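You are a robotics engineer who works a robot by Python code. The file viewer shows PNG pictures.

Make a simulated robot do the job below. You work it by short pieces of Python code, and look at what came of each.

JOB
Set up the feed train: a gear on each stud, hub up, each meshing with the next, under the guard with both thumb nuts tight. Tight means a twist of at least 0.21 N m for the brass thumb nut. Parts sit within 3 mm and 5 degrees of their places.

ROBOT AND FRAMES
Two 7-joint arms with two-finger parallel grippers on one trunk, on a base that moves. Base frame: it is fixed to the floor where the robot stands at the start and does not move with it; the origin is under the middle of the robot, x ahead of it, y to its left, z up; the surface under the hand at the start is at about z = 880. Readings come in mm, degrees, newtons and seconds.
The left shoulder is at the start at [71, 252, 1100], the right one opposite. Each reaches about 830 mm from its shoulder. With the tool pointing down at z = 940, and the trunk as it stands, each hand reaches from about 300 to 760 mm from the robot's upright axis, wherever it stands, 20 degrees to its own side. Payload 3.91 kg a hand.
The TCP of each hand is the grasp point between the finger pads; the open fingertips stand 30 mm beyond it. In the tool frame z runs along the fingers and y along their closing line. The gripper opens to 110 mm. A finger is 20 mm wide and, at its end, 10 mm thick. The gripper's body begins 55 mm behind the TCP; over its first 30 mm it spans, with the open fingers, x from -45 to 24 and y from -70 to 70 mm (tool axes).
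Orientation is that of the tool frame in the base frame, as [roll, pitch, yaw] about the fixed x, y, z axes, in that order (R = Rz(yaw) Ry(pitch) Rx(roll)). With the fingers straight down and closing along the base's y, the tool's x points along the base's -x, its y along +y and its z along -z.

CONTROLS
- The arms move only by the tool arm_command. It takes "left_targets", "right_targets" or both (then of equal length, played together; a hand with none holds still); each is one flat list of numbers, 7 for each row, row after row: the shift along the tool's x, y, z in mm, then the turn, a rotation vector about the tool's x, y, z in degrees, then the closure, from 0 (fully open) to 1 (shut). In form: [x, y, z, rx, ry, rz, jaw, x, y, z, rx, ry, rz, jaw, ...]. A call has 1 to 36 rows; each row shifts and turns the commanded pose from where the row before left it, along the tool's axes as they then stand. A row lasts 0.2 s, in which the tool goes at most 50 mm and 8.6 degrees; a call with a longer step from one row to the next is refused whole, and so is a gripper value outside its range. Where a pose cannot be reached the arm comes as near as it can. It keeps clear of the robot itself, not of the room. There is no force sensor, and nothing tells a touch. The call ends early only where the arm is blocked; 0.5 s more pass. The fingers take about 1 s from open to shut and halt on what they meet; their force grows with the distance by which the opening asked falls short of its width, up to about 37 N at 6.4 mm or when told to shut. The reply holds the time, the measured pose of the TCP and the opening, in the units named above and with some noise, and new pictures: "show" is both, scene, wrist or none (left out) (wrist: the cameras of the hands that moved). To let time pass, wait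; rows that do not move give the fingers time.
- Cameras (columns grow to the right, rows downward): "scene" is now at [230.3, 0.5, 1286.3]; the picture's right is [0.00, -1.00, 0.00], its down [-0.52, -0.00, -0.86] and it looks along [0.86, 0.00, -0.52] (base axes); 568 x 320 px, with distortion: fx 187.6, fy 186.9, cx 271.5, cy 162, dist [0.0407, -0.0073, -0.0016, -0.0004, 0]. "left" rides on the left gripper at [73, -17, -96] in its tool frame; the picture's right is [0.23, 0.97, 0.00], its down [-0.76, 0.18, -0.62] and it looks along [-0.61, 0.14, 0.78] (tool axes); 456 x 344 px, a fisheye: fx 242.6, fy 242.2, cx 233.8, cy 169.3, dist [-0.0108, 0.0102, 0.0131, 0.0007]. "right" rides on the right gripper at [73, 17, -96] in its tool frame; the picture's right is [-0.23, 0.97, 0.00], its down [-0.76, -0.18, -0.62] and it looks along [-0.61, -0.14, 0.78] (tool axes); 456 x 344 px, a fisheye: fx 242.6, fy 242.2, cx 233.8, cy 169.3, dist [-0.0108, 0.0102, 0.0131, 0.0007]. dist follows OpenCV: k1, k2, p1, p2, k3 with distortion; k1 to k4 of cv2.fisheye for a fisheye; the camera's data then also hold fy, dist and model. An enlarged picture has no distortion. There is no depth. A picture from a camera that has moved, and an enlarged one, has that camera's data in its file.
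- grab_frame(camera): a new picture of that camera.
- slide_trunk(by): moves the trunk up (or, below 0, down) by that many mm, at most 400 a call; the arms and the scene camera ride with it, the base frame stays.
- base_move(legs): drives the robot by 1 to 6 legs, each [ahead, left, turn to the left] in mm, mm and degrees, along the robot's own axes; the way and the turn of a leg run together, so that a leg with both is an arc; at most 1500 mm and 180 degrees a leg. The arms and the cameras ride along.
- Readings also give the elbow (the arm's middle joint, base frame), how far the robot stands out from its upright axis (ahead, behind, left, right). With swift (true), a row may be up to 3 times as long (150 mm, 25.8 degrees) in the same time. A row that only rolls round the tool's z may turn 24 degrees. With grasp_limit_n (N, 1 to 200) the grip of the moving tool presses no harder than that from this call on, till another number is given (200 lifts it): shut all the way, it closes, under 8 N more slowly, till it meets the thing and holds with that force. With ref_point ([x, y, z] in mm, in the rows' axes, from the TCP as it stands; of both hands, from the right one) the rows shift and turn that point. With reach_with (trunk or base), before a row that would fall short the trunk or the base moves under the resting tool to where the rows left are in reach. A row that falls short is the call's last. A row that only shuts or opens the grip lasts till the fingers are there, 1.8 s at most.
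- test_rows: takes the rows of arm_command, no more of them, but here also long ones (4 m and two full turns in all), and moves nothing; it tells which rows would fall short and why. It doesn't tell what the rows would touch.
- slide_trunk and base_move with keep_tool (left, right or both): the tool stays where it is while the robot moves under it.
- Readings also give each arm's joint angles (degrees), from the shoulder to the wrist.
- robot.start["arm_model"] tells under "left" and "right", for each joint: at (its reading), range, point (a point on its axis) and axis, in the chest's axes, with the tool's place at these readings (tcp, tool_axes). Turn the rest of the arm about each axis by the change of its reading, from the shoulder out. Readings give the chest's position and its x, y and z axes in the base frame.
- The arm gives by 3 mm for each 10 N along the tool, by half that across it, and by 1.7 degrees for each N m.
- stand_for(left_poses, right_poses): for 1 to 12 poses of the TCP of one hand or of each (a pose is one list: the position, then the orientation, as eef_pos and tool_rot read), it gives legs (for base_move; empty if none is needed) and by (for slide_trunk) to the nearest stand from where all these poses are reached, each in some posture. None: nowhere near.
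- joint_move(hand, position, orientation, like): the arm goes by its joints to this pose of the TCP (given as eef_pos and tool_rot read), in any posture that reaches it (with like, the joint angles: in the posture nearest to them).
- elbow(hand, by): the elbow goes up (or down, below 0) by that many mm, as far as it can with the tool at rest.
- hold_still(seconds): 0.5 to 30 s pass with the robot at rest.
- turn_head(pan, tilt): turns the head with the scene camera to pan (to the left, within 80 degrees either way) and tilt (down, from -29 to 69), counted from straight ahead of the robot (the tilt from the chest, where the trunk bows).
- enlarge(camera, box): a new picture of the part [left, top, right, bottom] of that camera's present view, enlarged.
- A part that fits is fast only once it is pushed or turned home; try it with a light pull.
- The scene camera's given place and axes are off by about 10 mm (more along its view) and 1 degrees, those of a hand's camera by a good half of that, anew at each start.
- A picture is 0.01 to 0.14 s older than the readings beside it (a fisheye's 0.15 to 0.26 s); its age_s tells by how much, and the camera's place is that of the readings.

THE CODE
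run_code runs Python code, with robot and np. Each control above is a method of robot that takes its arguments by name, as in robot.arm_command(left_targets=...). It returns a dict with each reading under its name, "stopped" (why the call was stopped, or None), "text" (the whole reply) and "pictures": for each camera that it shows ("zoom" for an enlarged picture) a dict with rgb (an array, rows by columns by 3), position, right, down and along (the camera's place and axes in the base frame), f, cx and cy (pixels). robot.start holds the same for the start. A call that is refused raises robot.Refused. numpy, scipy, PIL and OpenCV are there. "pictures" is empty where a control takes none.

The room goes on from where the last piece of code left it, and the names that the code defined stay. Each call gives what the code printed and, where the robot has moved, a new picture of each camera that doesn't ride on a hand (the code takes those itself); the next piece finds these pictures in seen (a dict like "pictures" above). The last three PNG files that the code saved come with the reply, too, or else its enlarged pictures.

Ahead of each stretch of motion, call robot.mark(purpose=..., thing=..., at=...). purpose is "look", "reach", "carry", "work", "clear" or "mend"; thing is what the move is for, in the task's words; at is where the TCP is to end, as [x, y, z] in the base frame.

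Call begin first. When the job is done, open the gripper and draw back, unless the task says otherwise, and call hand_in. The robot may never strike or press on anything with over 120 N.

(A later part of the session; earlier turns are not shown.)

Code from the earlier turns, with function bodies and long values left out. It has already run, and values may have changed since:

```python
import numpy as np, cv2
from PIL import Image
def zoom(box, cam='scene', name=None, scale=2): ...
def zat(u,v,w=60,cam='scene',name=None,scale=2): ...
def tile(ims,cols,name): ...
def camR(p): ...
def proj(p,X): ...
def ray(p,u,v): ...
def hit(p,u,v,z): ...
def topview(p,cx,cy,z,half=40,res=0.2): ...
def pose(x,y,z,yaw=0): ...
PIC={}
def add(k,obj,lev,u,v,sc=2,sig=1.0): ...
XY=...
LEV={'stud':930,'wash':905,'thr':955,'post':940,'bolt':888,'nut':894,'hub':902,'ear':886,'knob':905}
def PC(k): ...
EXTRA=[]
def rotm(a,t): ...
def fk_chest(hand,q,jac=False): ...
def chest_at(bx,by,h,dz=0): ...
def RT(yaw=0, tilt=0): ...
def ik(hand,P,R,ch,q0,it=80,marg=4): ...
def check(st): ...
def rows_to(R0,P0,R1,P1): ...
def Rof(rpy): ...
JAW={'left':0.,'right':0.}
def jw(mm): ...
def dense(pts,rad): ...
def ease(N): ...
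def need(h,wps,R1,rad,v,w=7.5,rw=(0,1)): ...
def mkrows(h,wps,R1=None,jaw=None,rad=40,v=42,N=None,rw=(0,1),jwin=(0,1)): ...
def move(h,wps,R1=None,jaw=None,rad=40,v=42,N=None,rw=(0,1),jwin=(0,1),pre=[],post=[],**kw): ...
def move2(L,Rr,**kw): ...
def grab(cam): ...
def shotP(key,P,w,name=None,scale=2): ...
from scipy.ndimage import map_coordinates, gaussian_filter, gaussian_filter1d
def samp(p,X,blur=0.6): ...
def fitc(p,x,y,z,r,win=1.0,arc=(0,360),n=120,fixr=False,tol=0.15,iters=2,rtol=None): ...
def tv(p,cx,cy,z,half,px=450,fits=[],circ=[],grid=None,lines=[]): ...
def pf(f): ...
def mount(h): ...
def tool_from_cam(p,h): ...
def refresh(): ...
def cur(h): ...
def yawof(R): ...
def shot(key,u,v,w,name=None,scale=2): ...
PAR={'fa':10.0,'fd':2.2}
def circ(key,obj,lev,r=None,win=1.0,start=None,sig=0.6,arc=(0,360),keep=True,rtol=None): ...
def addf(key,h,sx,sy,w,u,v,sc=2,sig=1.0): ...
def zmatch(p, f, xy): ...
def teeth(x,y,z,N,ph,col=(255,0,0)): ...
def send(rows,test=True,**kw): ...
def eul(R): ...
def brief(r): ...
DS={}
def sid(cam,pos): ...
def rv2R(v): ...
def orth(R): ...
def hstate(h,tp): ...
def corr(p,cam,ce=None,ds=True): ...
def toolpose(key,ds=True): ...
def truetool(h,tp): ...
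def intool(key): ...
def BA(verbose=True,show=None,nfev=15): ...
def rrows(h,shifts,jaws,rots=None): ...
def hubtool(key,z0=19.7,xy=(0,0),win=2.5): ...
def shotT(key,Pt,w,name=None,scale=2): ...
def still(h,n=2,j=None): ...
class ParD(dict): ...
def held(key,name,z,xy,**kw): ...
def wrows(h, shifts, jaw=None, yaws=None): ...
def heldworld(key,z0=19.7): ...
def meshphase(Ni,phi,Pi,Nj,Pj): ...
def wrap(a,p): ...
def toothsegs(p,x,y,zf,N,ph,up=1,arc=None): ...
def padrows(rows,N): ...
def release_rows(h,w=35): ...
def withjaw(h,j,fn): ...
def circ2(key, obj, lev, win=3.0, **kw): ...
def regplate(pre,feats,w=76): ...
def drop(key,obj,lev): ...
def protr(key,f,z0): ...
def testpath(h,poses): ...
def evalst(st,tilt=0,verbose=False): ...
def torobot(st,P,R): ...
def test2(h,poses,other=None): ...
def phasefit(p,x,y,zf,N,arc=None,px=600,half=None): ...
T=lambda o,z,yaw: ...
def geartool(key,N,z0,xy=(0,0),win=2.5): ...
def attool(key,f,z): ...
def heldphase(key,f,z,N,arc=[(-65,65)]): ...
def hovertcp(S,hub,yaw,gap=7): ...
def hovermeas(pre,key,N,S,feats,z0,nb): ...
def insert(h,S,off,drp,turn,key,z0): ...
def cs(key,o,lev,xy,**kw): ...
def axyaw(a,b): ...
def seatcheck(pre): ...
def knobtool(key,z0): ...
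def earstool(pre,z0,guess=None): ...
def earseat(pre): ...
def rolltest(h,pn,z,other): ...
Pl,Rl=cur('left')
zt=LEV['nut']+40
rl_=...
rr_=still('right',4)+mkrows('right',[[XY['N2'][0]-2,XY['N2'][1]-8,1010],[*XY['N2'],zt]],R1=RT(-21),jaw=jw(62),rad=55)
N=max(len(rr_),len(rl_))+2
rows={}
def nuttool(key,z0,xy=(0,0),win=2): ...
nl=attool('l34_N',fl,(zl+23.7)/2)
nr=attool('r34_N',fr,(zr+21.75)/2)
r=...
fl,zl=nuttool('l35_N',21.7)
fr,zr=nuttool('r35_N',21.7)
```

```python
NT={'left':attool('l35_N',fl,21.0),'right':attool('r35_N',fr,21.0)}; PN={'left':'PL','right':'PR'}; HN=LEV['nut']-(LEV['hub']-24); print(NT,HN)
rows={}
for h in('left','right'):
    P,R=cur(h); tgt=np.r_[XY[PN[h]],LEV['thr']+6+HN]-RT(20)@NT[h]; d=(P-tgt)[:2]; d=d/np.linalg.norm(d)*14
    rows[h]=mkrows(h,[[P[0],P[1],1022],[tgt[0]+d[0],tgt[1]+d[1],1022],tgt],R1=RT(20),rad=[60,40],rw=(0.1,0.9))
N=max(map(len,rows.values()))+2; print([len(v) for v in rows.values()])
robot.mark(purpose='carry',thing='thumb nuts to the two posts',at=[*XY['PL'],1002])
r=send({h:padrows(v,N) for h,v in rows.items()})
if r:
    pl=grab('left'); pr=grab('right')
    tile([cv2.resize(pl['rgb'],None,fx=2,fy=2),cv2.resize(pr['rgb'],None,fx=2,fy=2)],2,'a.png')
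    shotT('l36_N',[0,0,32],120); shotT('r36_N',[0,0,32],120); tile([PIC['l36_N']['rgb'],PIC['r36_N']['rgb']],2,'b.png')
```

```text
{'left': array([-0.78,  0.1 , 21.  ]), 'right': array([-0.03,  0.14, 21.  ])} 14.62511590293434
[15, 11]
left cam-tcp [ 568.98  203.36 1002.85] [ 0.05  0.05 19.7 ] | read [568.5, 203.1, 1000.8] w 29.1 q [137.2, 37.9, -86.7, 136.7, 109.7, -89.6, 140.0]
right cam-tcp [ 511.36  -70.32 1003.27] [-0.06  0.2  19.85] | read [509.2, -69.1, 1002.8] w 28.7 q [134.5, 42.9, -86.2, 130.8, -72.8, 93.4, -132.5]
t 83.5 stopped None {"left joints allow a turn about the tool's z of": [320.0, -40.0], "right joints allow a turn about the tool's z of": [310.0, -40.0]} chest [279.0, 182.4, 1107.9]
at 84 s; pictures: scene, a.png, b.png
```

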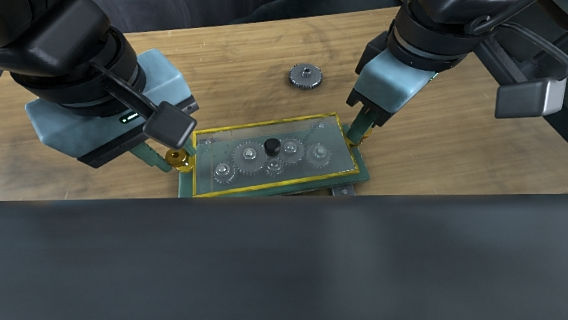

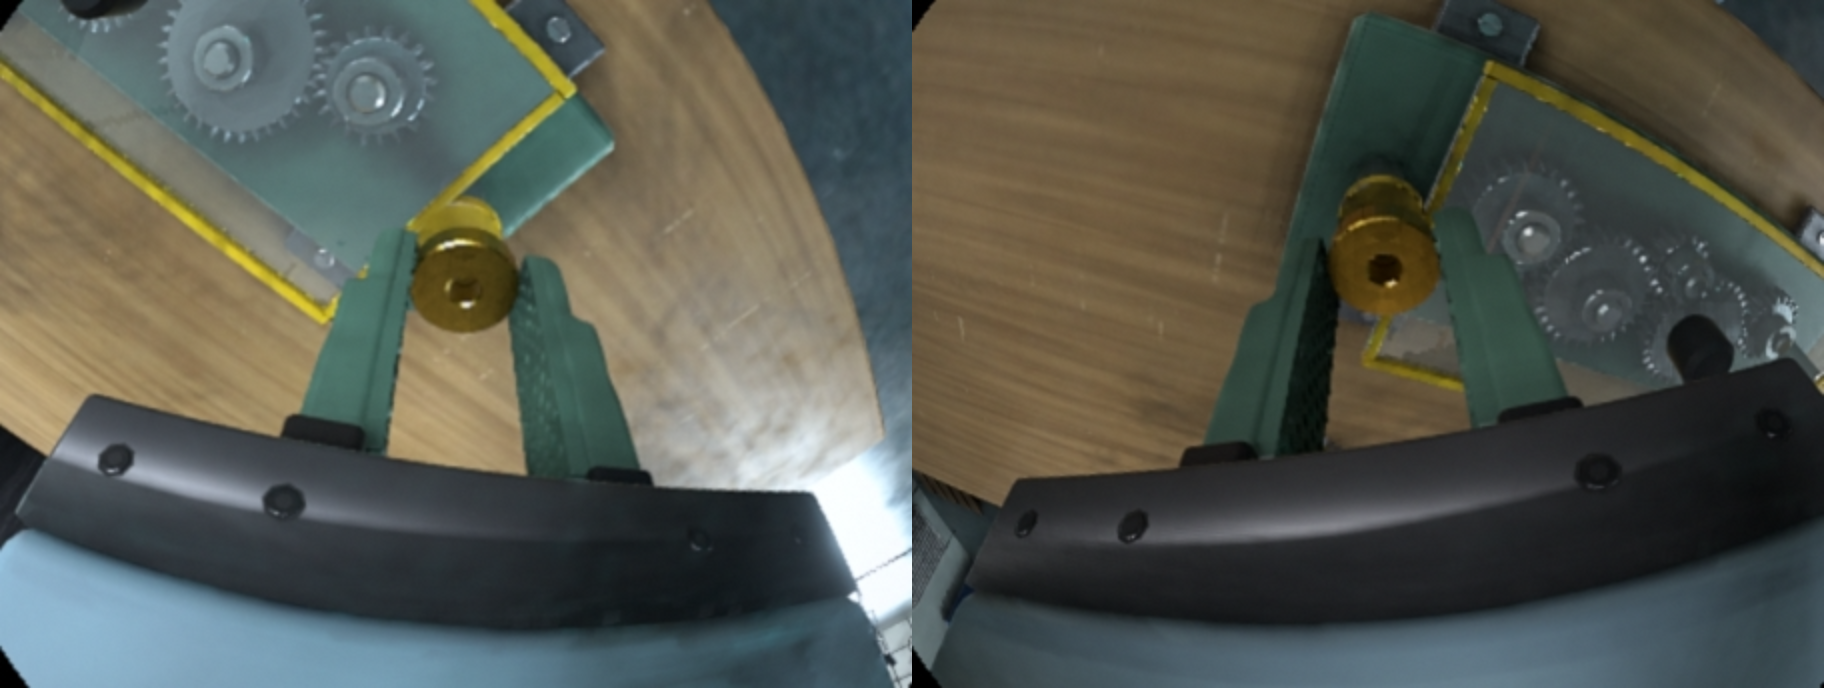

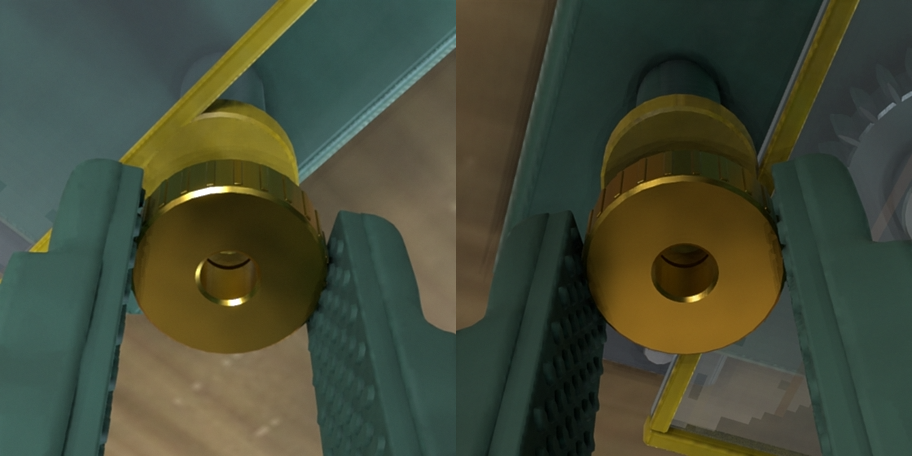

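```python
LEV['ear2']=951.5; PAR['r_ear2']=13.5; XY['EL']=XY['PL'].copy(); XY['ER']=XY['PR'].copy()
XY['K2']=(XY['PL']+XY['PR'])/2; LEV['knob2']=972.5; PAR['r_knob2']=9.96
EXTRA.append(lambda D,L,P:[(P['r_ear2']-P['r_ear'])/0.01,(P['r_knob2']-P['r_knob'])/0.01,(L['knob2']-L['ear2']-L['knob']+L['ear'])/0.5]+list((D['EL']+D['ER'])/2-D['K2']))
F=[circ2('s33_GL','EL','ear2',win=1.2),circ2('s33_GR','ER','ear2',win=1.2),circ2('s33_GL','PL','thr'),circ2('s33_GR','PR','thr')]
F+=regplate('l36',{'S1':['stud'],'S2':['stud']})+regplate('r36',{'S5':['stud'],'S4':['stud'],'S3':['stud'],'K2':['knob2']})
F+=regplate('s36',{'S1':['stud'],'S2':['stud'],'S5':['stud'],'K2':['knob2']},w=55)
BA(verbose=False)
fl,zl=nuttool('l36_N',21,xy=(-.8,0)); fr,zr=nuttool('r36_N',21)
F.append(circ('l36_N','EL','ear2',win=0.8,rtol=0.25,arc=(130,215),keep=False)); F.append(circ('r36_N','ER','ear2',win=0.8,rtol=0.25,arc=(130,250),keep=False))
tile([f['im'] for f in F],8,'a.png')
OFF={}
for h,k,f in(('left','l36_N',fl),('right','r36_N',fr)):
    P,R=toolpose(k); NT[h]=attool(k,f,21.0); W=P+R@NT[h]; OFF[h]=np.r_[XY[PN[h]]-W[:2],W[2]-HN-LEV['thr']]; print(h,P,eul(R),NT[h],'off xy, gap',OFF[h])
print(XY['EL']-XY['PL'],XY['ER']-XY['PR'],LEV['ear2'],LEV['knob2'],LEV['thr'])
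Wl=toolpose('l36_N'); Wl=Wl[0]+Wl[1]@NT['left']; shotP('s36_N',Wl,45)
Image.fromarray(tv(PC('s36_N'),*Wl,24,600,circ=[(*Wl,14.39),(*Wl,4.96)],grid=5)).save('b.png')
```

```text
s33_GL EL ear2 x 570.82 y 203.27 r 13.34 frac 0.79 d [0.61 0.02]
s33_GR ER ear2 x 510.48 y -70.69 r 13.39 frac 0.85 d [-0.78  0.13]
s33_GL PL thr x 570.50 y 203.37 r 3.00 frac 0.93 d [0.29 0.12]
s33_GR PR thr x 511.21 y -71.04 r 3.01 frac 0.96 d [-0.05 -0.23]
l36_S1 S1 stud x 547.24 y 152.60 r 4.52 frac 0.97 d [ 0.09 -0.32]
l36_S2 S2 stud x 558.84 y 101.47 r 4.53 frac 0.99 d [ 0.12 -0.65]
r36_S5 S5 stud x 517.60 y -13.58 r 4.52 frac 0.99 d [1.22 0.03]
r36_S4 S4 stud x 545.36 y 30.53 r 4.51 frac 0.93 d [1.3  0.03]
r36_S3 S3 stud x 524.76 y 69.63 r 4.47 frac 0.82 d [1.28 0.19]
r36_K2 K2 knob2 x 541.82 y 66.21 r 9.94 frac 0.67 d [ 1.09 -0.  ]
s36_S1 S1 stud x 547.17 y 152.99 r 4.51 frac 0.99 d [0.02 0.06]
s36_S2 S2 stud x 558.72 y 102.15 r 4.53 frac 0.98 d [0.   0.03]
s36_S5 S5 stud x 516.27 y -13.69 r 4.51 frac 0.97 d [-0.11 -0.08]
s36_K2 K2 knob2 x 540.66 y 66.23 r 9.98 frac 0.99 d [-0.07  0.02]
l36_N hole x -1.00 y 0.50 r 4.99 frac 0.69 rim r 14.42 z by rim 20.77 by hole 20.26
r36_N hole x -0.02 y 0.13 r 4.96 frac 0.96 rim r 14.42 z by rim 20.78 by hole 21.07
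l36_N EL ear2 x 570.79 y 203.07 r 13.96 frac 0.87 d [-0.18 -0.26]
r36_N ER ear2 x 510.88 y -70.68 r 13.42 frac 0.99 d [0.05 0.2 ]
left [ 569.11  203.61 1002.23] [ 0.08  0.05 19.72] [-1.   0.5 21. ] off xy, gap [ 0.46 -1.16  6.2 ]
right [ 510.5   -70.25 1003.  ] [-0.04  0.25 19.87] [-0.02  0.13 21.  ] off xy, gap [ 0.98 -0.68  6.98]
[0.65 0.06] [-0.53 -0.03] 951.0133348496181 972.3260092064058 960.3986622942532
at 84 s; pictures: a.png, b.png
```

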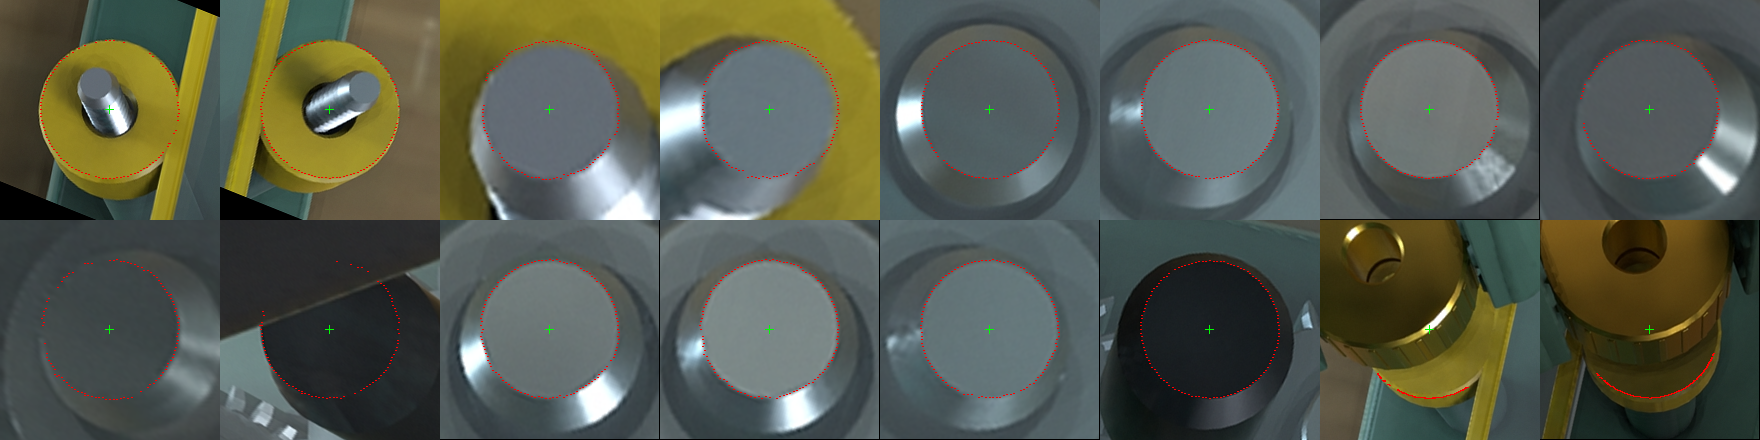

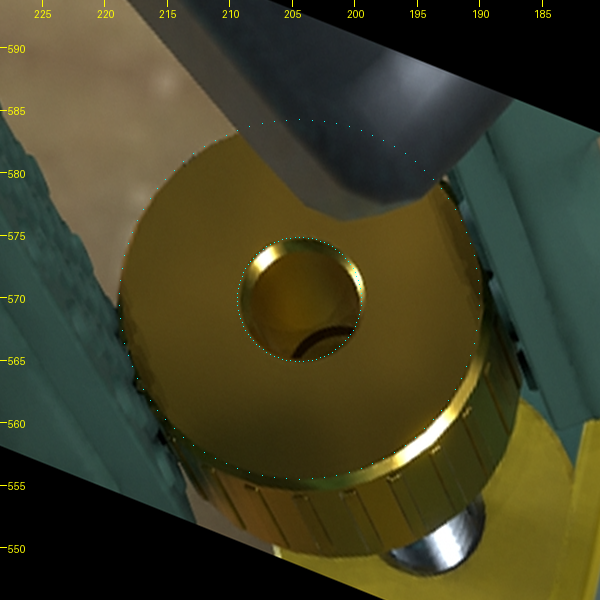

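```python
OFF['left'][1]=-1.0; rows={}; Z0={h:cur(h)[0][2] for h in OFF}
for h in OFF:
    o=OFF[h]; rows[h]=wrows(h,[[o[0],o[1],-2],[0,0,-(o[2]-3)],[0,0,-2],[0,0,-2],[0,0,0],[0,0,0]])
robot.mark(purpose='carry',thing='thumb nuts onto the thread tips',at=[*XY['PL'],993])
r=send(rows)
def nutstate(n,feats=None,z0=21,save=True):
    out={}; ims=[]
    for h in('left','right'):
        c=h[0]; pre='%s%d'%(c,n); fe=(feats or {'left':{'S1':['stud'],'S2':['stud']},'right':{'S5':['stud'],'S4':['stud'],'S3':['stud']}})[h]
        ims+=[f['im'] for f in regplate(pre,fe)]; shotT(pre+'_N',[0,0,32],120)
    BA(verbose=False)
    for h in('left','right'):
        k='%s%d_N'%(h[0],n); f,z=nuttool(k,z0,xy=NT[h][:2]); P,R=toolpose(k); nt=attool(k,f,z); W=P+R@nt
        print(h,'tcp',P,eul(R),'nut in tool',nt,'nut off post',W[:2]-XY[PN[h]],'nut bottom below thread top %.2f'%(LEV['thr']-(W[2]-HN))); out[h]=(P,R,nt,W)
    if save: tile([PIC['l%d_N'%n]['rgb'],PIC['r%d_N'%n]['rgb']],2,'a.png'); tile(ims,8,'b.png')
    return out
o37=nutstate(37)
```

```text
left cam-tcp [569.26 202.49 993.09] [ 0.18  0.13 19.75] | read [570.9, 201.9, 991.5] w 29.1 q [136.1, 37.7, -87.6, 137.0, 107.9, -89.0, 140.3]
right cam-tcp [512.82 -71.05 991.01] [ 0.08  0.29 19.92] | read [511.1, -71.5, 992.3] w 28.2 q [133.2, 43.0, -87.0, 131.0, -74.5, 92.9, -132.5]
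t 85.1 stopped None {"left joints allow a turn about the tool's z of": [320.0, -30.0], "right joints allow a turn about the tool's z of": [310.0, -40.0]} chest [278.9, 182.4, 1107.9]
l37_S1 S1 stud x 546.98 y 152.56 r 4.50 frac 0.98 d [-0.28 -0.37]
l37_S2 S2 stud x 558.64 y 101.64 r 4.52 frac 0.99 d [-0.19 -0.47]
r37_S5 S5 stud x 516.48 y -14.47 r 4.46 frac 0.97 d [-0.01 -0.85]
r37_S4 S4 stud x 543.87 y 29.14 r 4.44 frac 0.95 d [-0.31 -1.34]
r37_S3 S3 stud x 523.54 y 67.79 r 4.40 frac 0.88 d [-0.05 -1.64]
l37_N hole x -0.69 y 0.10 r 5.01 frac 0.78 rim r 14.32 z by rim 21.54 by hole 19.97
left tcp [569.55 202.76 992.93] [ 0.2   0.11 19.74] nut in tool [-1.03  0.18 21.54] nut off post [0.04 0.08] nut bottom below thread top 3.56
r37_N hole x 0.69 y 0.19 r 4.94 frac 0.92 rim r 14.36 z by rim 21.23 by hole 21.49
right tcp [512.45 -70.77 991.88] [ 0.12  0.26 19.95] nut in tool [ 0.56  0.16 21.23] nut off post [0.34 0.08] nut bottom below thread top 4.30
at 85 s; pictures: scene, a.png, b.png
```

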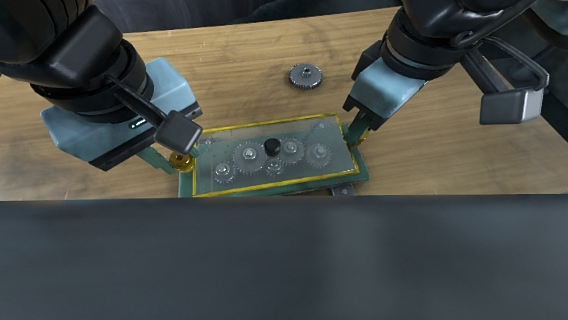

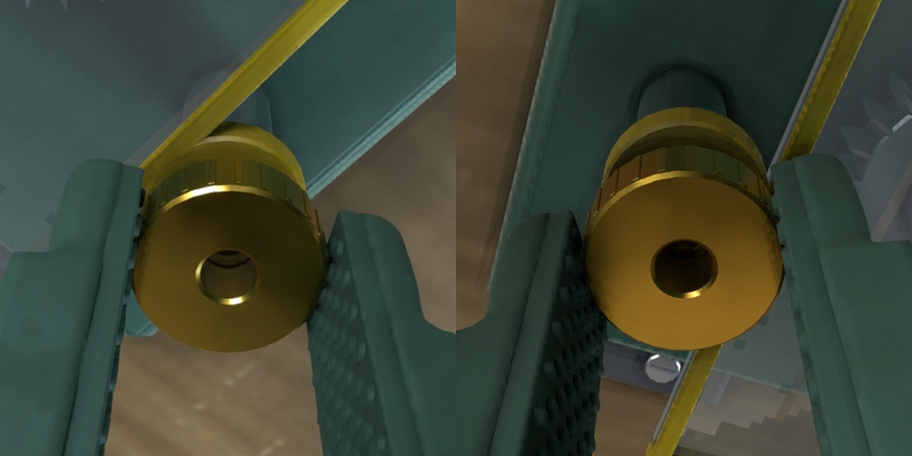

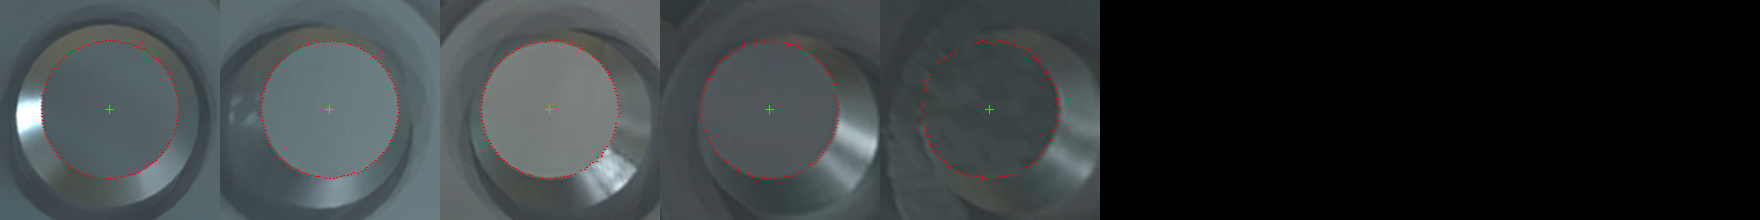

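```python
def screwrows(h,total,n,dz,c=(0,0),jaw=None):
    # roll about the tool axis through c (tool xy), advancing dz
    a=total/n; Rz=rotm([0,0,1],a); c=np.array([c[0],c[1],0.]); s=c-Rz@c+[0,0,dz/n]
    return [list(s)+[0,0,a,JAW[h] if jaw is None else jaw]]*n
P,R,nt,W=o37['right']; sh=np.r_[XY['PR']-P[:2],0]*0.8; print(sh)
rows={'left':wrows('left',[[0,0,-1.2]])+screwrows('left',280,33,1.0,(-0.85,0.1))+still('left'),
      'right':wrows('right',[sh+[0,0,-0.6]])+screwrows('right',280,33,1.0)+still('right')}
robot.mark(purpose='work',thing='both thumb nuts',at=[*XY['PL'],991])
r=send(rows)
if r:
    pl=grab('left'); pr=grab('right')
    tile([cv2.resize(pl['rgb'],None,fx=2,fy=2),cv2.resize(pr['rgb'],None,fx=2,fy=2)],2,'a.png')
    shotT('l38_N',[0,0,32],120); shotT('r38_N',[0,0,32],120); tile([PIC['l38_N']['rgb'],PIC['r38_N']['rgb']],2,'b.png')
    nuttool('l38_N',21,xy=(-.8,0)); nuttool('r38_N',21)
```

```text
[-0.83 -0.08  0.  ]
left cam-tcp [569.42 202.49 991.55] [ 0.49 -0.16 99.93] | read [571.0, 201.4, 990.2] w 29.0 q [121.0, 36.0, -73.9, 136.9, 103.7, -100.4, -136.6]
right cam-tcp [512.81 -70.47 992.52] [  0.19   0.1  100.06] | read [510.5, -69.9, 991.7] w 28.2 q [151.1, 41.2, -107.5, 131.3, -69.5, 78.3, 142.9]
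t 92.4 stopped None {"left joints allow a turn about the tool's z of": [30.0, -320.0], "right joints allow a turn about the tool's z of": [30.0, -320.0]} chest [278.2, 182.8, 1111.6]
l38_N hole x -0.88 y 0.19 r 5.03 frac 0.85 rim r 14.30 z by rim 21.69 by hole 19.39
r38_N hole x 0.73 y 0.19 r 4.99 frac 0.85 rim r 14.32 z by rim 21.54 by hole 20.40
at 92 s; pictures: scene, a.png, b.png
```

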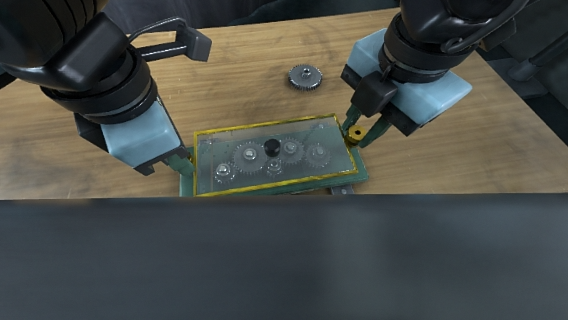

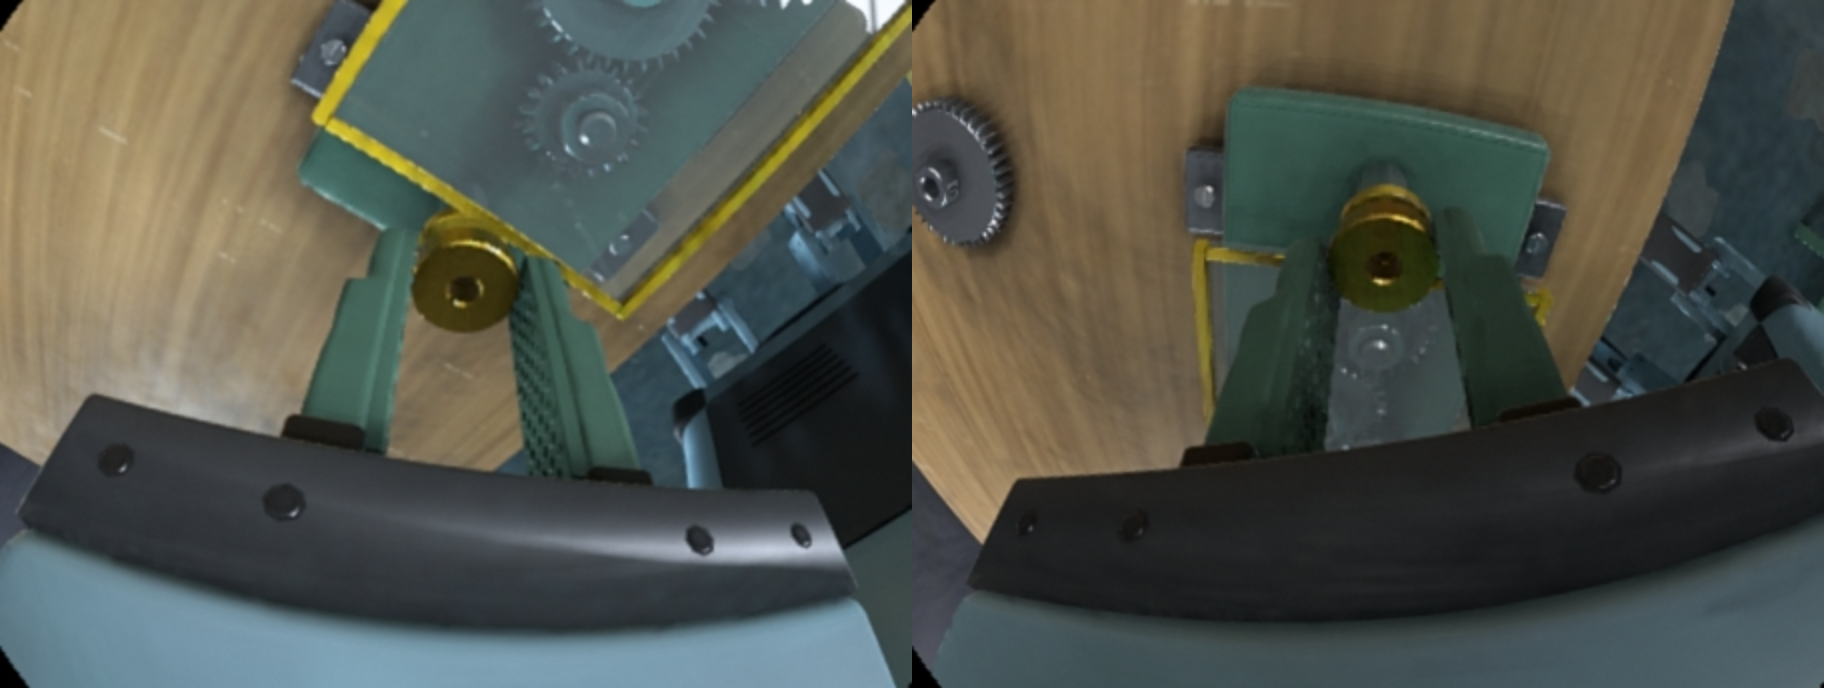

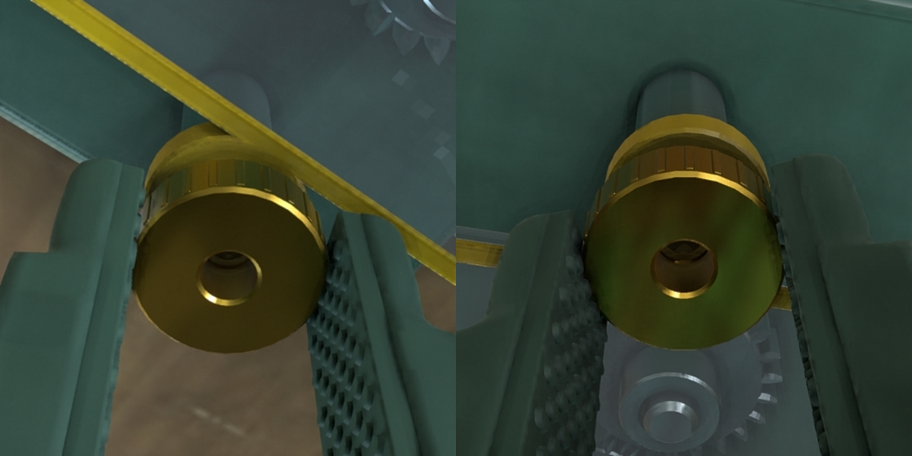

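```python
def rolls(total,jaw,step=23.5):
    for n in range(1,40):
        d=np.diff(np.r_[0,ease(n)])*total
        if np.abs(d).max()<=step: break
    return [[0,0,0,0,0,float(a),jaw] for a in d]
def scenenut(n,which=('PL','PR')):
    out={}; ims=[]
    regplate('s%d'%n,{'S1':['stud'],'S2':['stud'],'S4':['stud'],'S5':['stud']},w=55); BA(verbose=False)
    for pn in which:
        k='s%d_%s'%(n,pn); shotP(k,[*XY[pn],968],45); p=PC(k); best=None
        a=np.radians(np.arange(0,360,4)); zs=np.arange(962,977,0.1); sc=[]; g=np.log(p['rgb'].astype(float)+20)
        gm=sum(gaussian_filter(g[...,c],0.9,order=(0,1))**2+gaussian_filter(g[...,c],0.9,order=(1,0))**2 for c in range(3))**0.25
        for z in zs:
            s=0
            for rr in(4.96,14.39):
                U=proj(p,np.c_[XY[pn][0]+rr*np.cos(a),XY[pn][1]+rr*np.sin(a),np.full(len(a),z)]); s+=map_coordinates(gm,[U[:,1],U[:,0]],order=1).mean()
            sc.append(s)
        z=zs[np.argmax(sc)]
        try:
            f=fitc(p,*XY[pn],z,4.96,win=0.6,rtol=0.25,tol=0.1); zz,r_,e=zmatch(p,f,XY[pn]); print(pn,'nut top: search %.2f, hole %.2f (r %.2f, side %.2f, frac %.2f)'%(z,zz,r_,e,f['frac'])); out[pn]=zz
        except Exception as ex: print(pn,z,ex); f=None
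        ims.append(tv(p,*XY[pn],z,24,500,[f] if f else [],circ=[(*XY[pn],z,14.39)]))
    return out,ims
zs38,ims=scenenut(38,('PR',))
o=jw(42); rows={h:[[0,0,0,0,0,0,o]]+rolls(-300,o)+[[0,0,0,0,0,0,o]]*2 for h in('left','right')}
robot.mark(purpose='work',thing='both thumb nuts (wind back to grip anew)',at=[*XY['PL'],991])
r=send(rows)
o39=nutstate(39,{'left':{'S1':['stud'],'S2':['stud']},'right':{'S5':['stud'],'S4':['stud']}})
zs39,ims2=scenenut(39); tile(ims+ims2,3,'c.png')
```

```text
s38_S1 S1 stud x 547.23 y 152.87 r 4.51 frac 1.00 d [-0.06 -0.03]
s38_S2 S2 stud x 558.77 y 102.08 r 4.52 frac 0.99 d [-0.1  -0.01]
s38_S4 S4 stud x 544.19 y 30.36 r 4.50 frac 1.00 d [-0.03 -0.08]
s38_S5 S5 stud x 516.38 y -13.70 r 4.49 frac 0.93 d [-0.16 -0.05]
PR nut top: search 970.40, hole 970.43 (r 4.90, side 0.05, frac 0.94)
left cam-tcp [570.76 201.44 989.42] [ 0.27  0.21 40.36] | read [571.4, 200.9, 989.9] w 42.0 q [148.8, 36.8, -101.1, 136.8, 111.3, -78.3, 157.0]
right cam-tcp [511.86 -71.9  991.16] [ 0.22  0.38 40.29] | read [510.3, -70.2, 991.7] w 42.4 q [126.8, 42.6, -80.5, 131.2, -76.4, 97.3, -151.7]
t 96.4 stopped None {"left joints allow a turn about the tool's z of": [330.0, -20.0], "right joints allow a turn about the tool's z of": [330.0, -20.0]} chest [277.2, 183.0, 1108.7]
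l39_S1 S1 stud x 547.24 y 152.43 r 4.42 frac 1.00 d [-0.05 -0.47]
l39_S2 S2 stud x 560.76 y 103.85 r 4.20 frac 0.44 d [1.89 1.77]
r39_S5 S5 stud x 518.15 y -10.88 r 4.26 frac 0.37 d [1.61 2.77]
r39_S4 S4 stud x 547.09 y 28.76 r 4.76 frac 0.42 d [ 2.86 -1.68]
l39_N hole x -0.81 y 1.26 r 4.98 frac 0.74 rim r 14.36 z by rim 21.09 by hole 20.48
left tcp [572.   200.52 993.74] [ 0.33  0.2  38.24] nut in tool [-0.87  1.27 21.09] nut off post [ 1.33 -1.12] nut bottom below thread top 2.28
r39_N hole x 0.30 y -0.14 r 4.98 frac 0.72 rim r 14.36 z by rim 21.09 by hole 20.59
right tcp [509.86 -74.64 992.22] [ 0.25  0.32 40.51] nut in tool [ 0.24 -0.15 21.09] nut off post [-1.92 -4.24] nut bottom below thread top 3.80
s39_S1 S1 stud x 547.29 y 152.96 r 4.49 frac 0.97 d [-0.07  0.08]
s39_S2 S2 stud x 558.85 y 102.20 r 4.53 frac 0.99 d [-0.15  0.04]
s39_S4 S4 stud x 544.26 y 30.54 r 4.49 frac 0.98 d [-0.07  0.  ]
s39_S5 S5 stud x 516.45 y -13.50 r 4.51 frac 0.98 d [-0.21 -0.03]
PL nut top: search 970.50, hole 970.59 (r 4.90, side 0.00, frac 0.82)
PR nut top: search 970.40, hole 970.41 (r 4.76, side 0.71, frac 0.60)
at 96 s; pictures: scene, a.png, b.png, c.png
```

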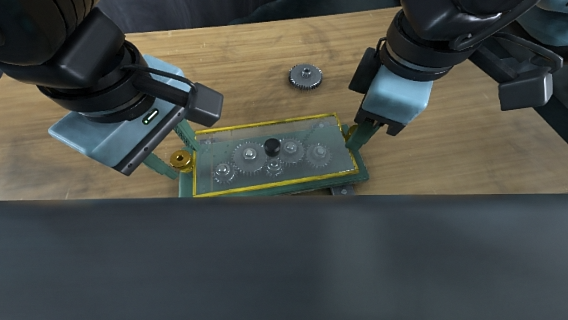

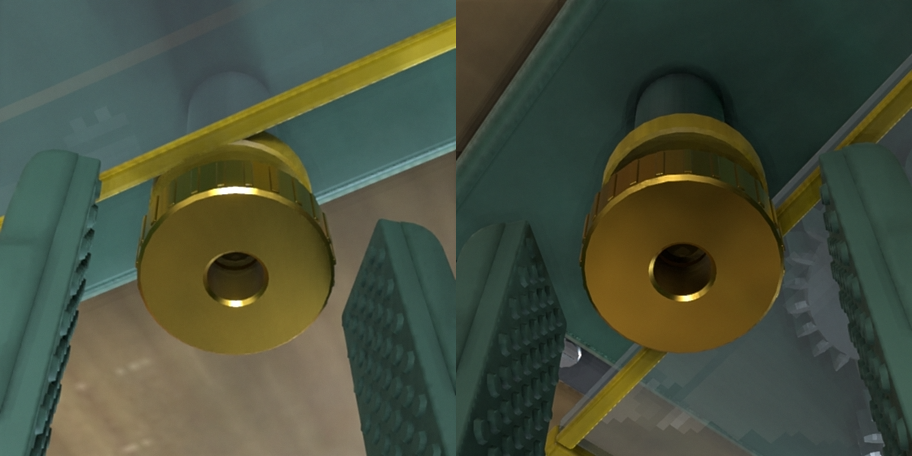

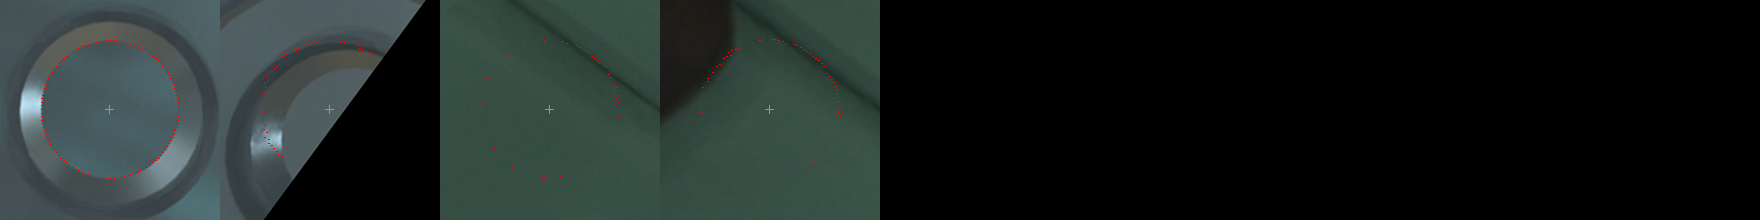

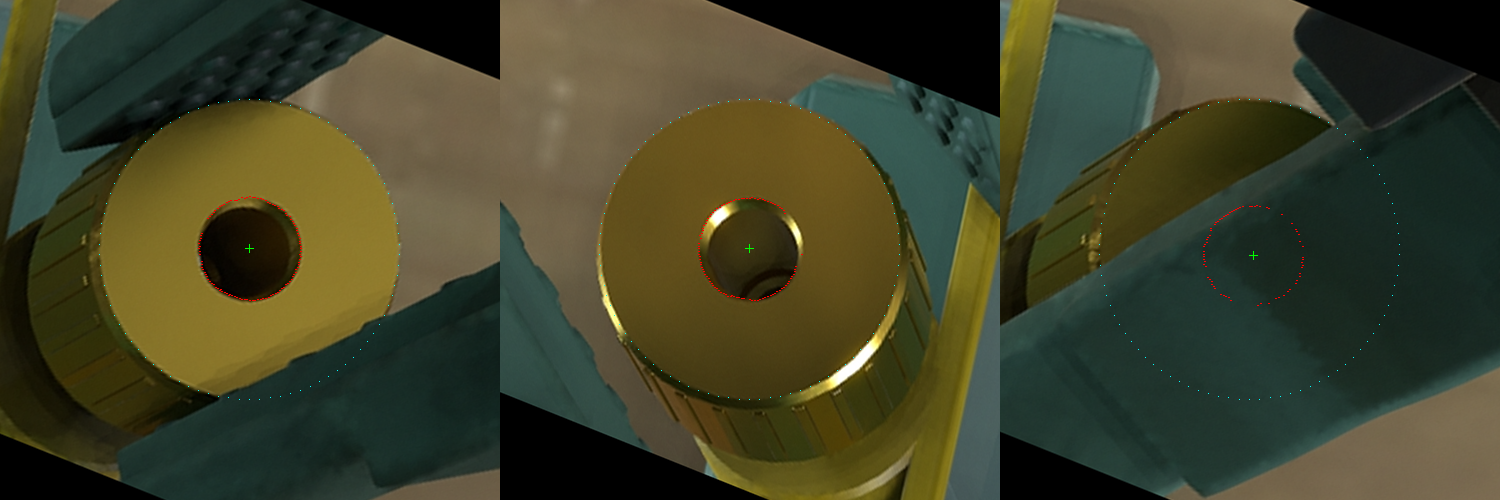

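```python
for k,o in(('l39_S2','S2'),('r39_S5','S5'),('r39_S4','S4')): drop(k,o,'stud')
for s_ in list(DS):
    if s_[0]!='scene' and np.abs(DS[s_][:3]).max()>2.2: DS[s_]=np.zeros(6)
BA(show=['PL','PR','EL','ER'])
def nutsintool(n):
    out={}
    for h in('left','right'):
        k='%s%d_N'%(h[0],n); shotT(k,[0,0,32],120); f,z=nuttool(k,21.3); out[h]=attool(k,f,z); print(h,out[h])
    return out
def stroke(nt,ang=300,back=True,adv=1.04,zt=21.5,hands=('left','right')):
    o=jw(42); rows={}
    for h in hands:
        n=nt[h]; rows[h]=[[n[0],n[1],n[2]-zt,0,0,0,jw(36)],[0,0,0,0,0,0,1.0],[0,0,adv*0.6,0,0,0,1.0]]+rolls(ang,1.0)+[[0,0,0,0,0,0,1.0]]
    return send(rows)
def windback(ang=300,adv=0.4,hands=('left','right')):
    o=jw(42); return send({h:[[0,0,0,0,0,0,o],[0,0,adv,0,0,0,o]][:1]+rolls(-ang,o)+[[0,0,0,0,0,0,o]]*2 for h in hands})
nt=nutsintool(40); nt['left'][2]=nt['right'][2]=21.1
robot.mark(purpose='work',thing='both thumb nuts',at=[*XY['PL'],990])
r=stroke(nt)
if r:
    z,ims=scenenut(41,('PR',)); nutsintool(41)
    r=windback()
    z2,ims2=scenenut(42,('PL',)); nt=nutsintool(42); tile(ims+ims2,2,'a.png'); tile([PIC[k]['rgb'] for k in('l41_N','r41_N','l42_N','r42_N')],4,'b.png')
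```

```text
it 3 rms 0.34 0.49 0.87 big [(('s1_rf', 'E', 'hub'), array([2.5, 0.1]))] [(('l1_A', 'A1', 'hub'), np.float64(-2.3)), (('l1_A', 'A1', 'face28'), np.float64(-2.2)), (('l14_GR', 'GR', 'ear'), np.float64(2.1))] [(('s1_A', 'left', 1, 1), array([-2.7, -0.4]))] [ 0.6  0.  -0.1 -0.7 -0.5  0.9  0.  -0.   0.  -0.   0.5  0.3  0.1 -0.2  0.   0.5  0.1  0. ]
PL [570.36 203.21]±0.3; PR [511.44 -70.89]±0.3; EL [571.01 203.27]±0.5; ER [510.9  -70.91]±0.5
stud 938.27±0.5; wash 910.15±0.6; thr 960.33±0.5; post 944.28±0.5; bolt 891.20±1.0; nut 894.35±0.7; hub 903.75±0.6; ear 887.30±0.7; knob 908.38±0.7; face28 891.66±0.6; E6 967.71±0.7; A9 969.60±0.8; A9f 957.60±0.8; GL30 975.91±0.6; GR30 974.81±0.7; ear2 950.96±0.7; knob2 972.27±0.6
fa 9.65; fd 0.89; r_hub 7.11; r_stud 4.50; r_wash 11.07; r_post 9.03; r_thr 2.99; r_nut 14.39; r_bolt 5.00; r_ear 13.43; r_knob 9.96; fz 29.73; r_face28 25.57; r_E6 7.11; r_A9 7.10; r_A9f 25.57; r_GL30 5.46; r_GR30 5.50; r_ear2 13.43; r_knob2 9.96
scene [10.07  5.05  6.45  1.1   0.44  0.63] [0.49 0.52 0.58 0.07 0.06 0.05]
left [-0.19 -0.63  7.76  0.05  0.47  0.19] [0.19 0.35 0.51 0.08 0.06 0.05]
right [-1.18  4.28 12.    0.31 -0.06  0.14] [0.19 0.37 0.52 0.1  0.07 0.06]
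state offs rms [0.55 0.31 0.45 0.04 0.04 0.08]
l40_N hole x -0.99 y 1.30 r 5.00 frac 0.71 rim r 14.42 z by rim 21.06 by hole 20.37
left [-0.84  1.26 21.06]
r40_N hole x 0.11 y -0.18 r 4.99 frac 0.72 rim r 14.38 z by rim 21.37 by hole 20.74
right [ 0.08 -0.19 21.37]
left cam-tcp [569.05 204.38 989.03] [  0.11  -0.15 100.34] | read [570.0, 203.2, 988.8] w 28.4 q [121.2, 35.9, -73.6, 137.2, 103.8, -100.9, -135.8]
right cam-tcp [511.56 -71.15 991.17] [  0.17  -0.09 100.01] | read [510.6, -70.4, 991.5] w 28.7 q [149.9, 41.7, -105.5, 131.3, -69.6, 79.8, 143.3]
t 101.5 stopped None {"left joints allow a turn about the tool's z of": [40.0, -320.0], "right joints allow a turn about the tool's z of": [30.0, -320.0]} chest [277.4, 183.0, 1108.7]
s41_S1 S1 stud x 547.21 y 152.81 r 4.51 frac 0.99 d [-0.09 -0.05]
s41_S2 S2 stud x 558.81 y 102.04 r 4.53 frac 0.99 d [-0.07 -0.02]
s41_S4 S4 stud x 544.17 y 30.35 r 4.51 frac 0.98 d [-0.08 -0.07]
s41_S5 S5 stud x 516.49 y -13.77 r 4.50 frac 0.93 d [-0.07 -0.1 ]
PR nut top: search 969.40, hole 969.44 (r 4.85, side 0.08, frac 0.88)
l41_N hole x -0.47 y 0.21 r 5.06 frac 0.86 rim r 14.36 z by rim 21.51 by hole 19.04
left [-0.61  0.24 21.51]
r41_N hole x 0.62 y 0.26 r 4.96 frac 0.88 rim r 14.24 z by rim 22.45 by hole 21.21
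right [-0.02  0.12 22.45]
left cam-tcp [569.52 203.9  989.19] [ 0.16  0.28 39.94] | read [570.7, 201.9, 990.4] w 41.6 q [148.3, 37.2, -100.8, 137.2, 110.9, -78.4, 156.7]
right cam-tcp [512.74 -71.68 991.63] [-0.08  0.16 40.  ] | read [511.3, -71.5, 990.8] w 41.5 q [127.1, 42.8, -81.1, 131.3, -76.6, 96.9, -151.6]
t 106.1 stopped None {"left joints allow a turn about the tool's z of": [330.0, -20.0], "right joints allow a turn about the tool's z of": [330.0, -20.0]} chest [279.9, 182.5, 1110.0]
s42_S1 S1 stud x 547.34 y 152.84 r 4.50 frac 0.99 d [ 0.05 -0.02]
s42_S2 S2 stud x 558.95 y 102.05 r 4.53 frac 0.98 d [ 0.08 -0.02]
s42_S4 S4 stud x 544.24 y 30.34 r 4.50 frac 0.99 d [ 0.01 -0.08]
s42_S5 S5 stud x 516.48 y -13.76 r 4.51 frac 0.98 d [-0.06 -0.1 ]
PL nut top: search 969.50, hole 969.60 (r 4.89, side 0.04, frac 0.84)
l42_N hole x 0.63 y -0.14 r 4.92 frac 0.72 rim r 14.22 z by rim 22.61 by hole 22.13
left [-0.17  0.05 22.61]
r42_N hole x 0.44 y 0.56 r 4.94 frac 0.77 rim r 14.26 z by rim 22.29 by hole 21.83
right [-0.12  0.44 22.29]
at 106 s; pictures: scene, a.png, b.png
```

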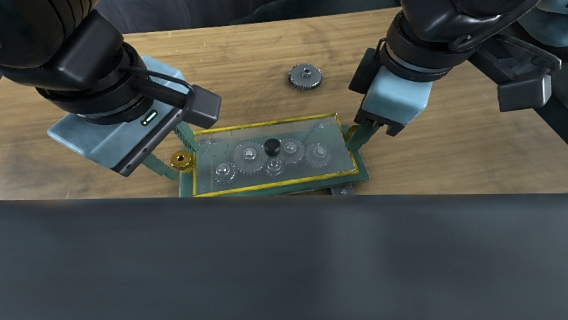

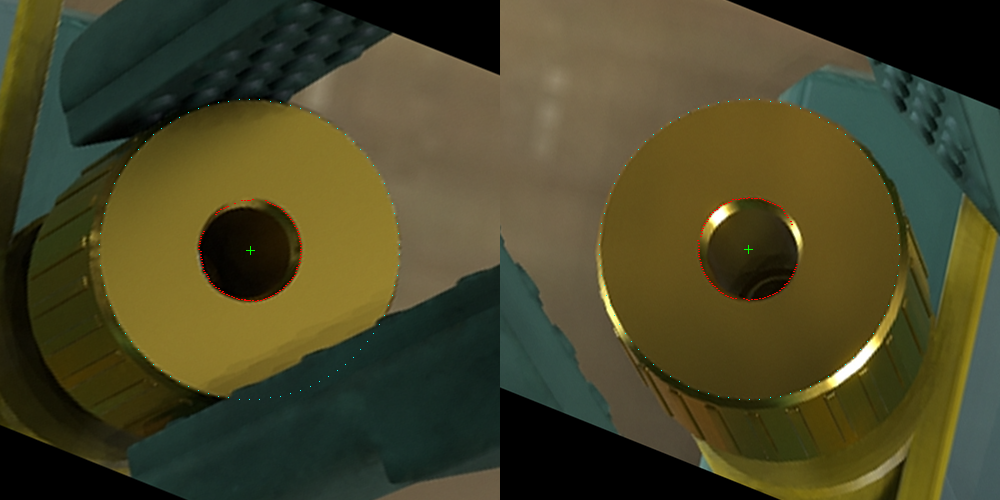

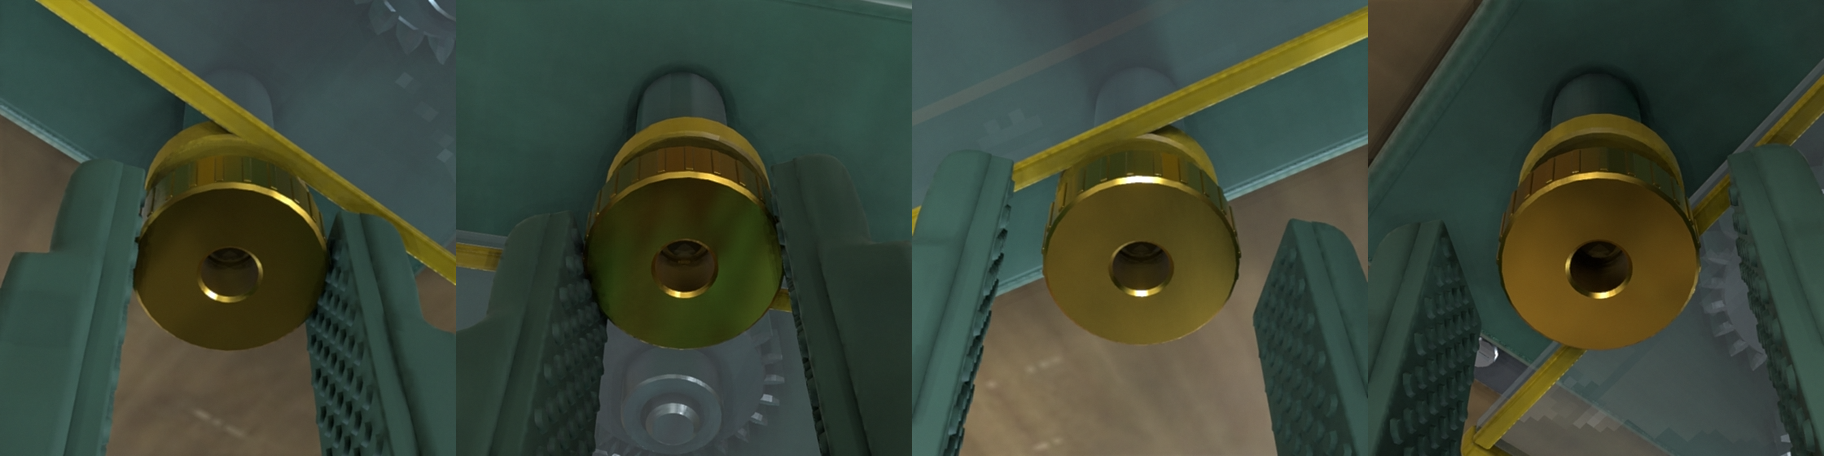

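```python
import io,contextlib
def quiet(fn,*a,**k):
    with contextlib.redirect_stdout(io.StringIO()): return fn(*a,**k)
for n in(43,45):
    r=stroke(nt); z,ims=quiet(scenenut,n,('PR',)); print(z)
    r=windback(); z2,ims2=quiet(scenenut,n+1,('PL',)); print(z2); nt=nutsintool(n+1)
    if r['stopped'] or max(np.abs(nt[h][:2]).max() for h in nt)>2: break
tile(ims+ims2,2,'a.png'); tile([PIC[k]['rgb'] for k in('l46_N','r46_N')],2,'b.png')
```

```text
left cam-tcp [569.52 202.62 988.4 ] [  0.23   0.21 100.21] | read [570.4, 202.9, 987.8] w 28.8 q [122.6, 36.5, -74.9, 137.5, 103.9, -99.4, -136.3]
right cam-tcp [512.1  -70.71 990.02] [  0.08  -0.03 100.24] | read [510.7, -69.1, 988.5] w 28.5 q [149.8, 41.7, -105.5, 131.4, -69.8, 79.6, 143.3]
t 110.7 stopped None {"left joints allow a turn about the tool's z of": [30.0, -320.0], "right joints allow a turn about the tool's z of": [30.0, -320.0]} chest [279.1, 183.0, 1108.0]
{'PR': np.float64(968.4365901259323)}
left cam-tcp [570.13 203.86 989.05] [ 0.24  0.02 40.17] | read [570.7, 203.1, 988.0] w 41.6 q [149.1, 37.1, -101.2, 137.2, 111.3, -78.3, 156.9]
right cam-tcp [512.18 -72.01 990.85] [ 0.04  0.03 40.15] | read [510.1, -70.6, 989.1] w 42.8 q [127.0, 42.6, -80.5, 131.4, -76.4, 97.2, -151.4]
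t 115.0 stopped None {"left joints allow a turn about the tool's z of": [330.0, -20.0], "right joints allow a turn about the tool's z of": [330.0, -20.0]} chest [279.1, 183.3, 1107.5]
{'PL': np.float64(968.6510879626944)}
l44_N hole x 0.66 y -0.46 r 4.98 frac 0.72 rim r 14.36 z by rim 21.51 by hole 20.79
left [ 0.53 -0.43 21.51]
r44_N hole x 0.75 y -0.29 r 4.93 frac 0.93 rim r 14.24 z by rim 22.44 by hole 22.05
right [ 0.11 -0.43 22.44]
left cam-tcp [569.95 203.11 987.59] [ 0.11 -0.28 99.73] | read [571.0, 203.8, 987.3] w 28.5 q [122.7, 36.1, -74.9, 137.1, 104.2, -99.8, -136.6]
right cam-tcp [511.97 -71.66 989.09] [ 0.14  0.21 99.8 ] | read [511.3, -70.1, 988.2] w 28.5 q [149.8, 41.7, -105.5, 131.4, -70.0, 79.8, 143.6]
t 119.5 stopped None {"left joints allow a turn about the tool's z of": [30.0, -320.0], "right joints allow a turn about the tool's z of": [30.0, -320.0]} chest [278.3, 183.6, 1108.0]
{'PR': np.float64(967.3810271316269)}
left cam-tcp [569.9  203.18 988.47] [ 0.07 -0.11 40.15] | read [571.8, 202.1, 987.3] w 42.4 q [148.0, 36.9, -101.1, 137.2, 110.3, -78.3, 157.4]
right cam-tcp [512.15 -70.84 988.32] [ 0.04  0.13 40.13] | read [511.0, -70.4, 988.3] w 41.5 q [125.9, 42.8, -80.5, 131.6, -77.4, 97.1, -151.6]
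t 123.4 stopped None {"left joints allow a turn about the tool's z of": [330.0, -20.0], "right joints allow a turn about the tool's z of": [330.0, -20.0]} chest [278.0, 183.5, 1110.7]
{'PL': np.float64(967.522046537945)}
l46_N hole x -0.21 y 0.72 r 4.99 frac 0.79 rim r 14.34 z by rim 21.66 by hole 20.62
left [-0.43  0.78 21.66]
r46_N hole x 0.22 y 0.11 r 4.97 frac 0.93 rim r 14.36 z by rim 21.51 by hole 20.99
right [ 0.1   0.09 21.51]
at 123 s; pictures: scene, a.png, b.png
```

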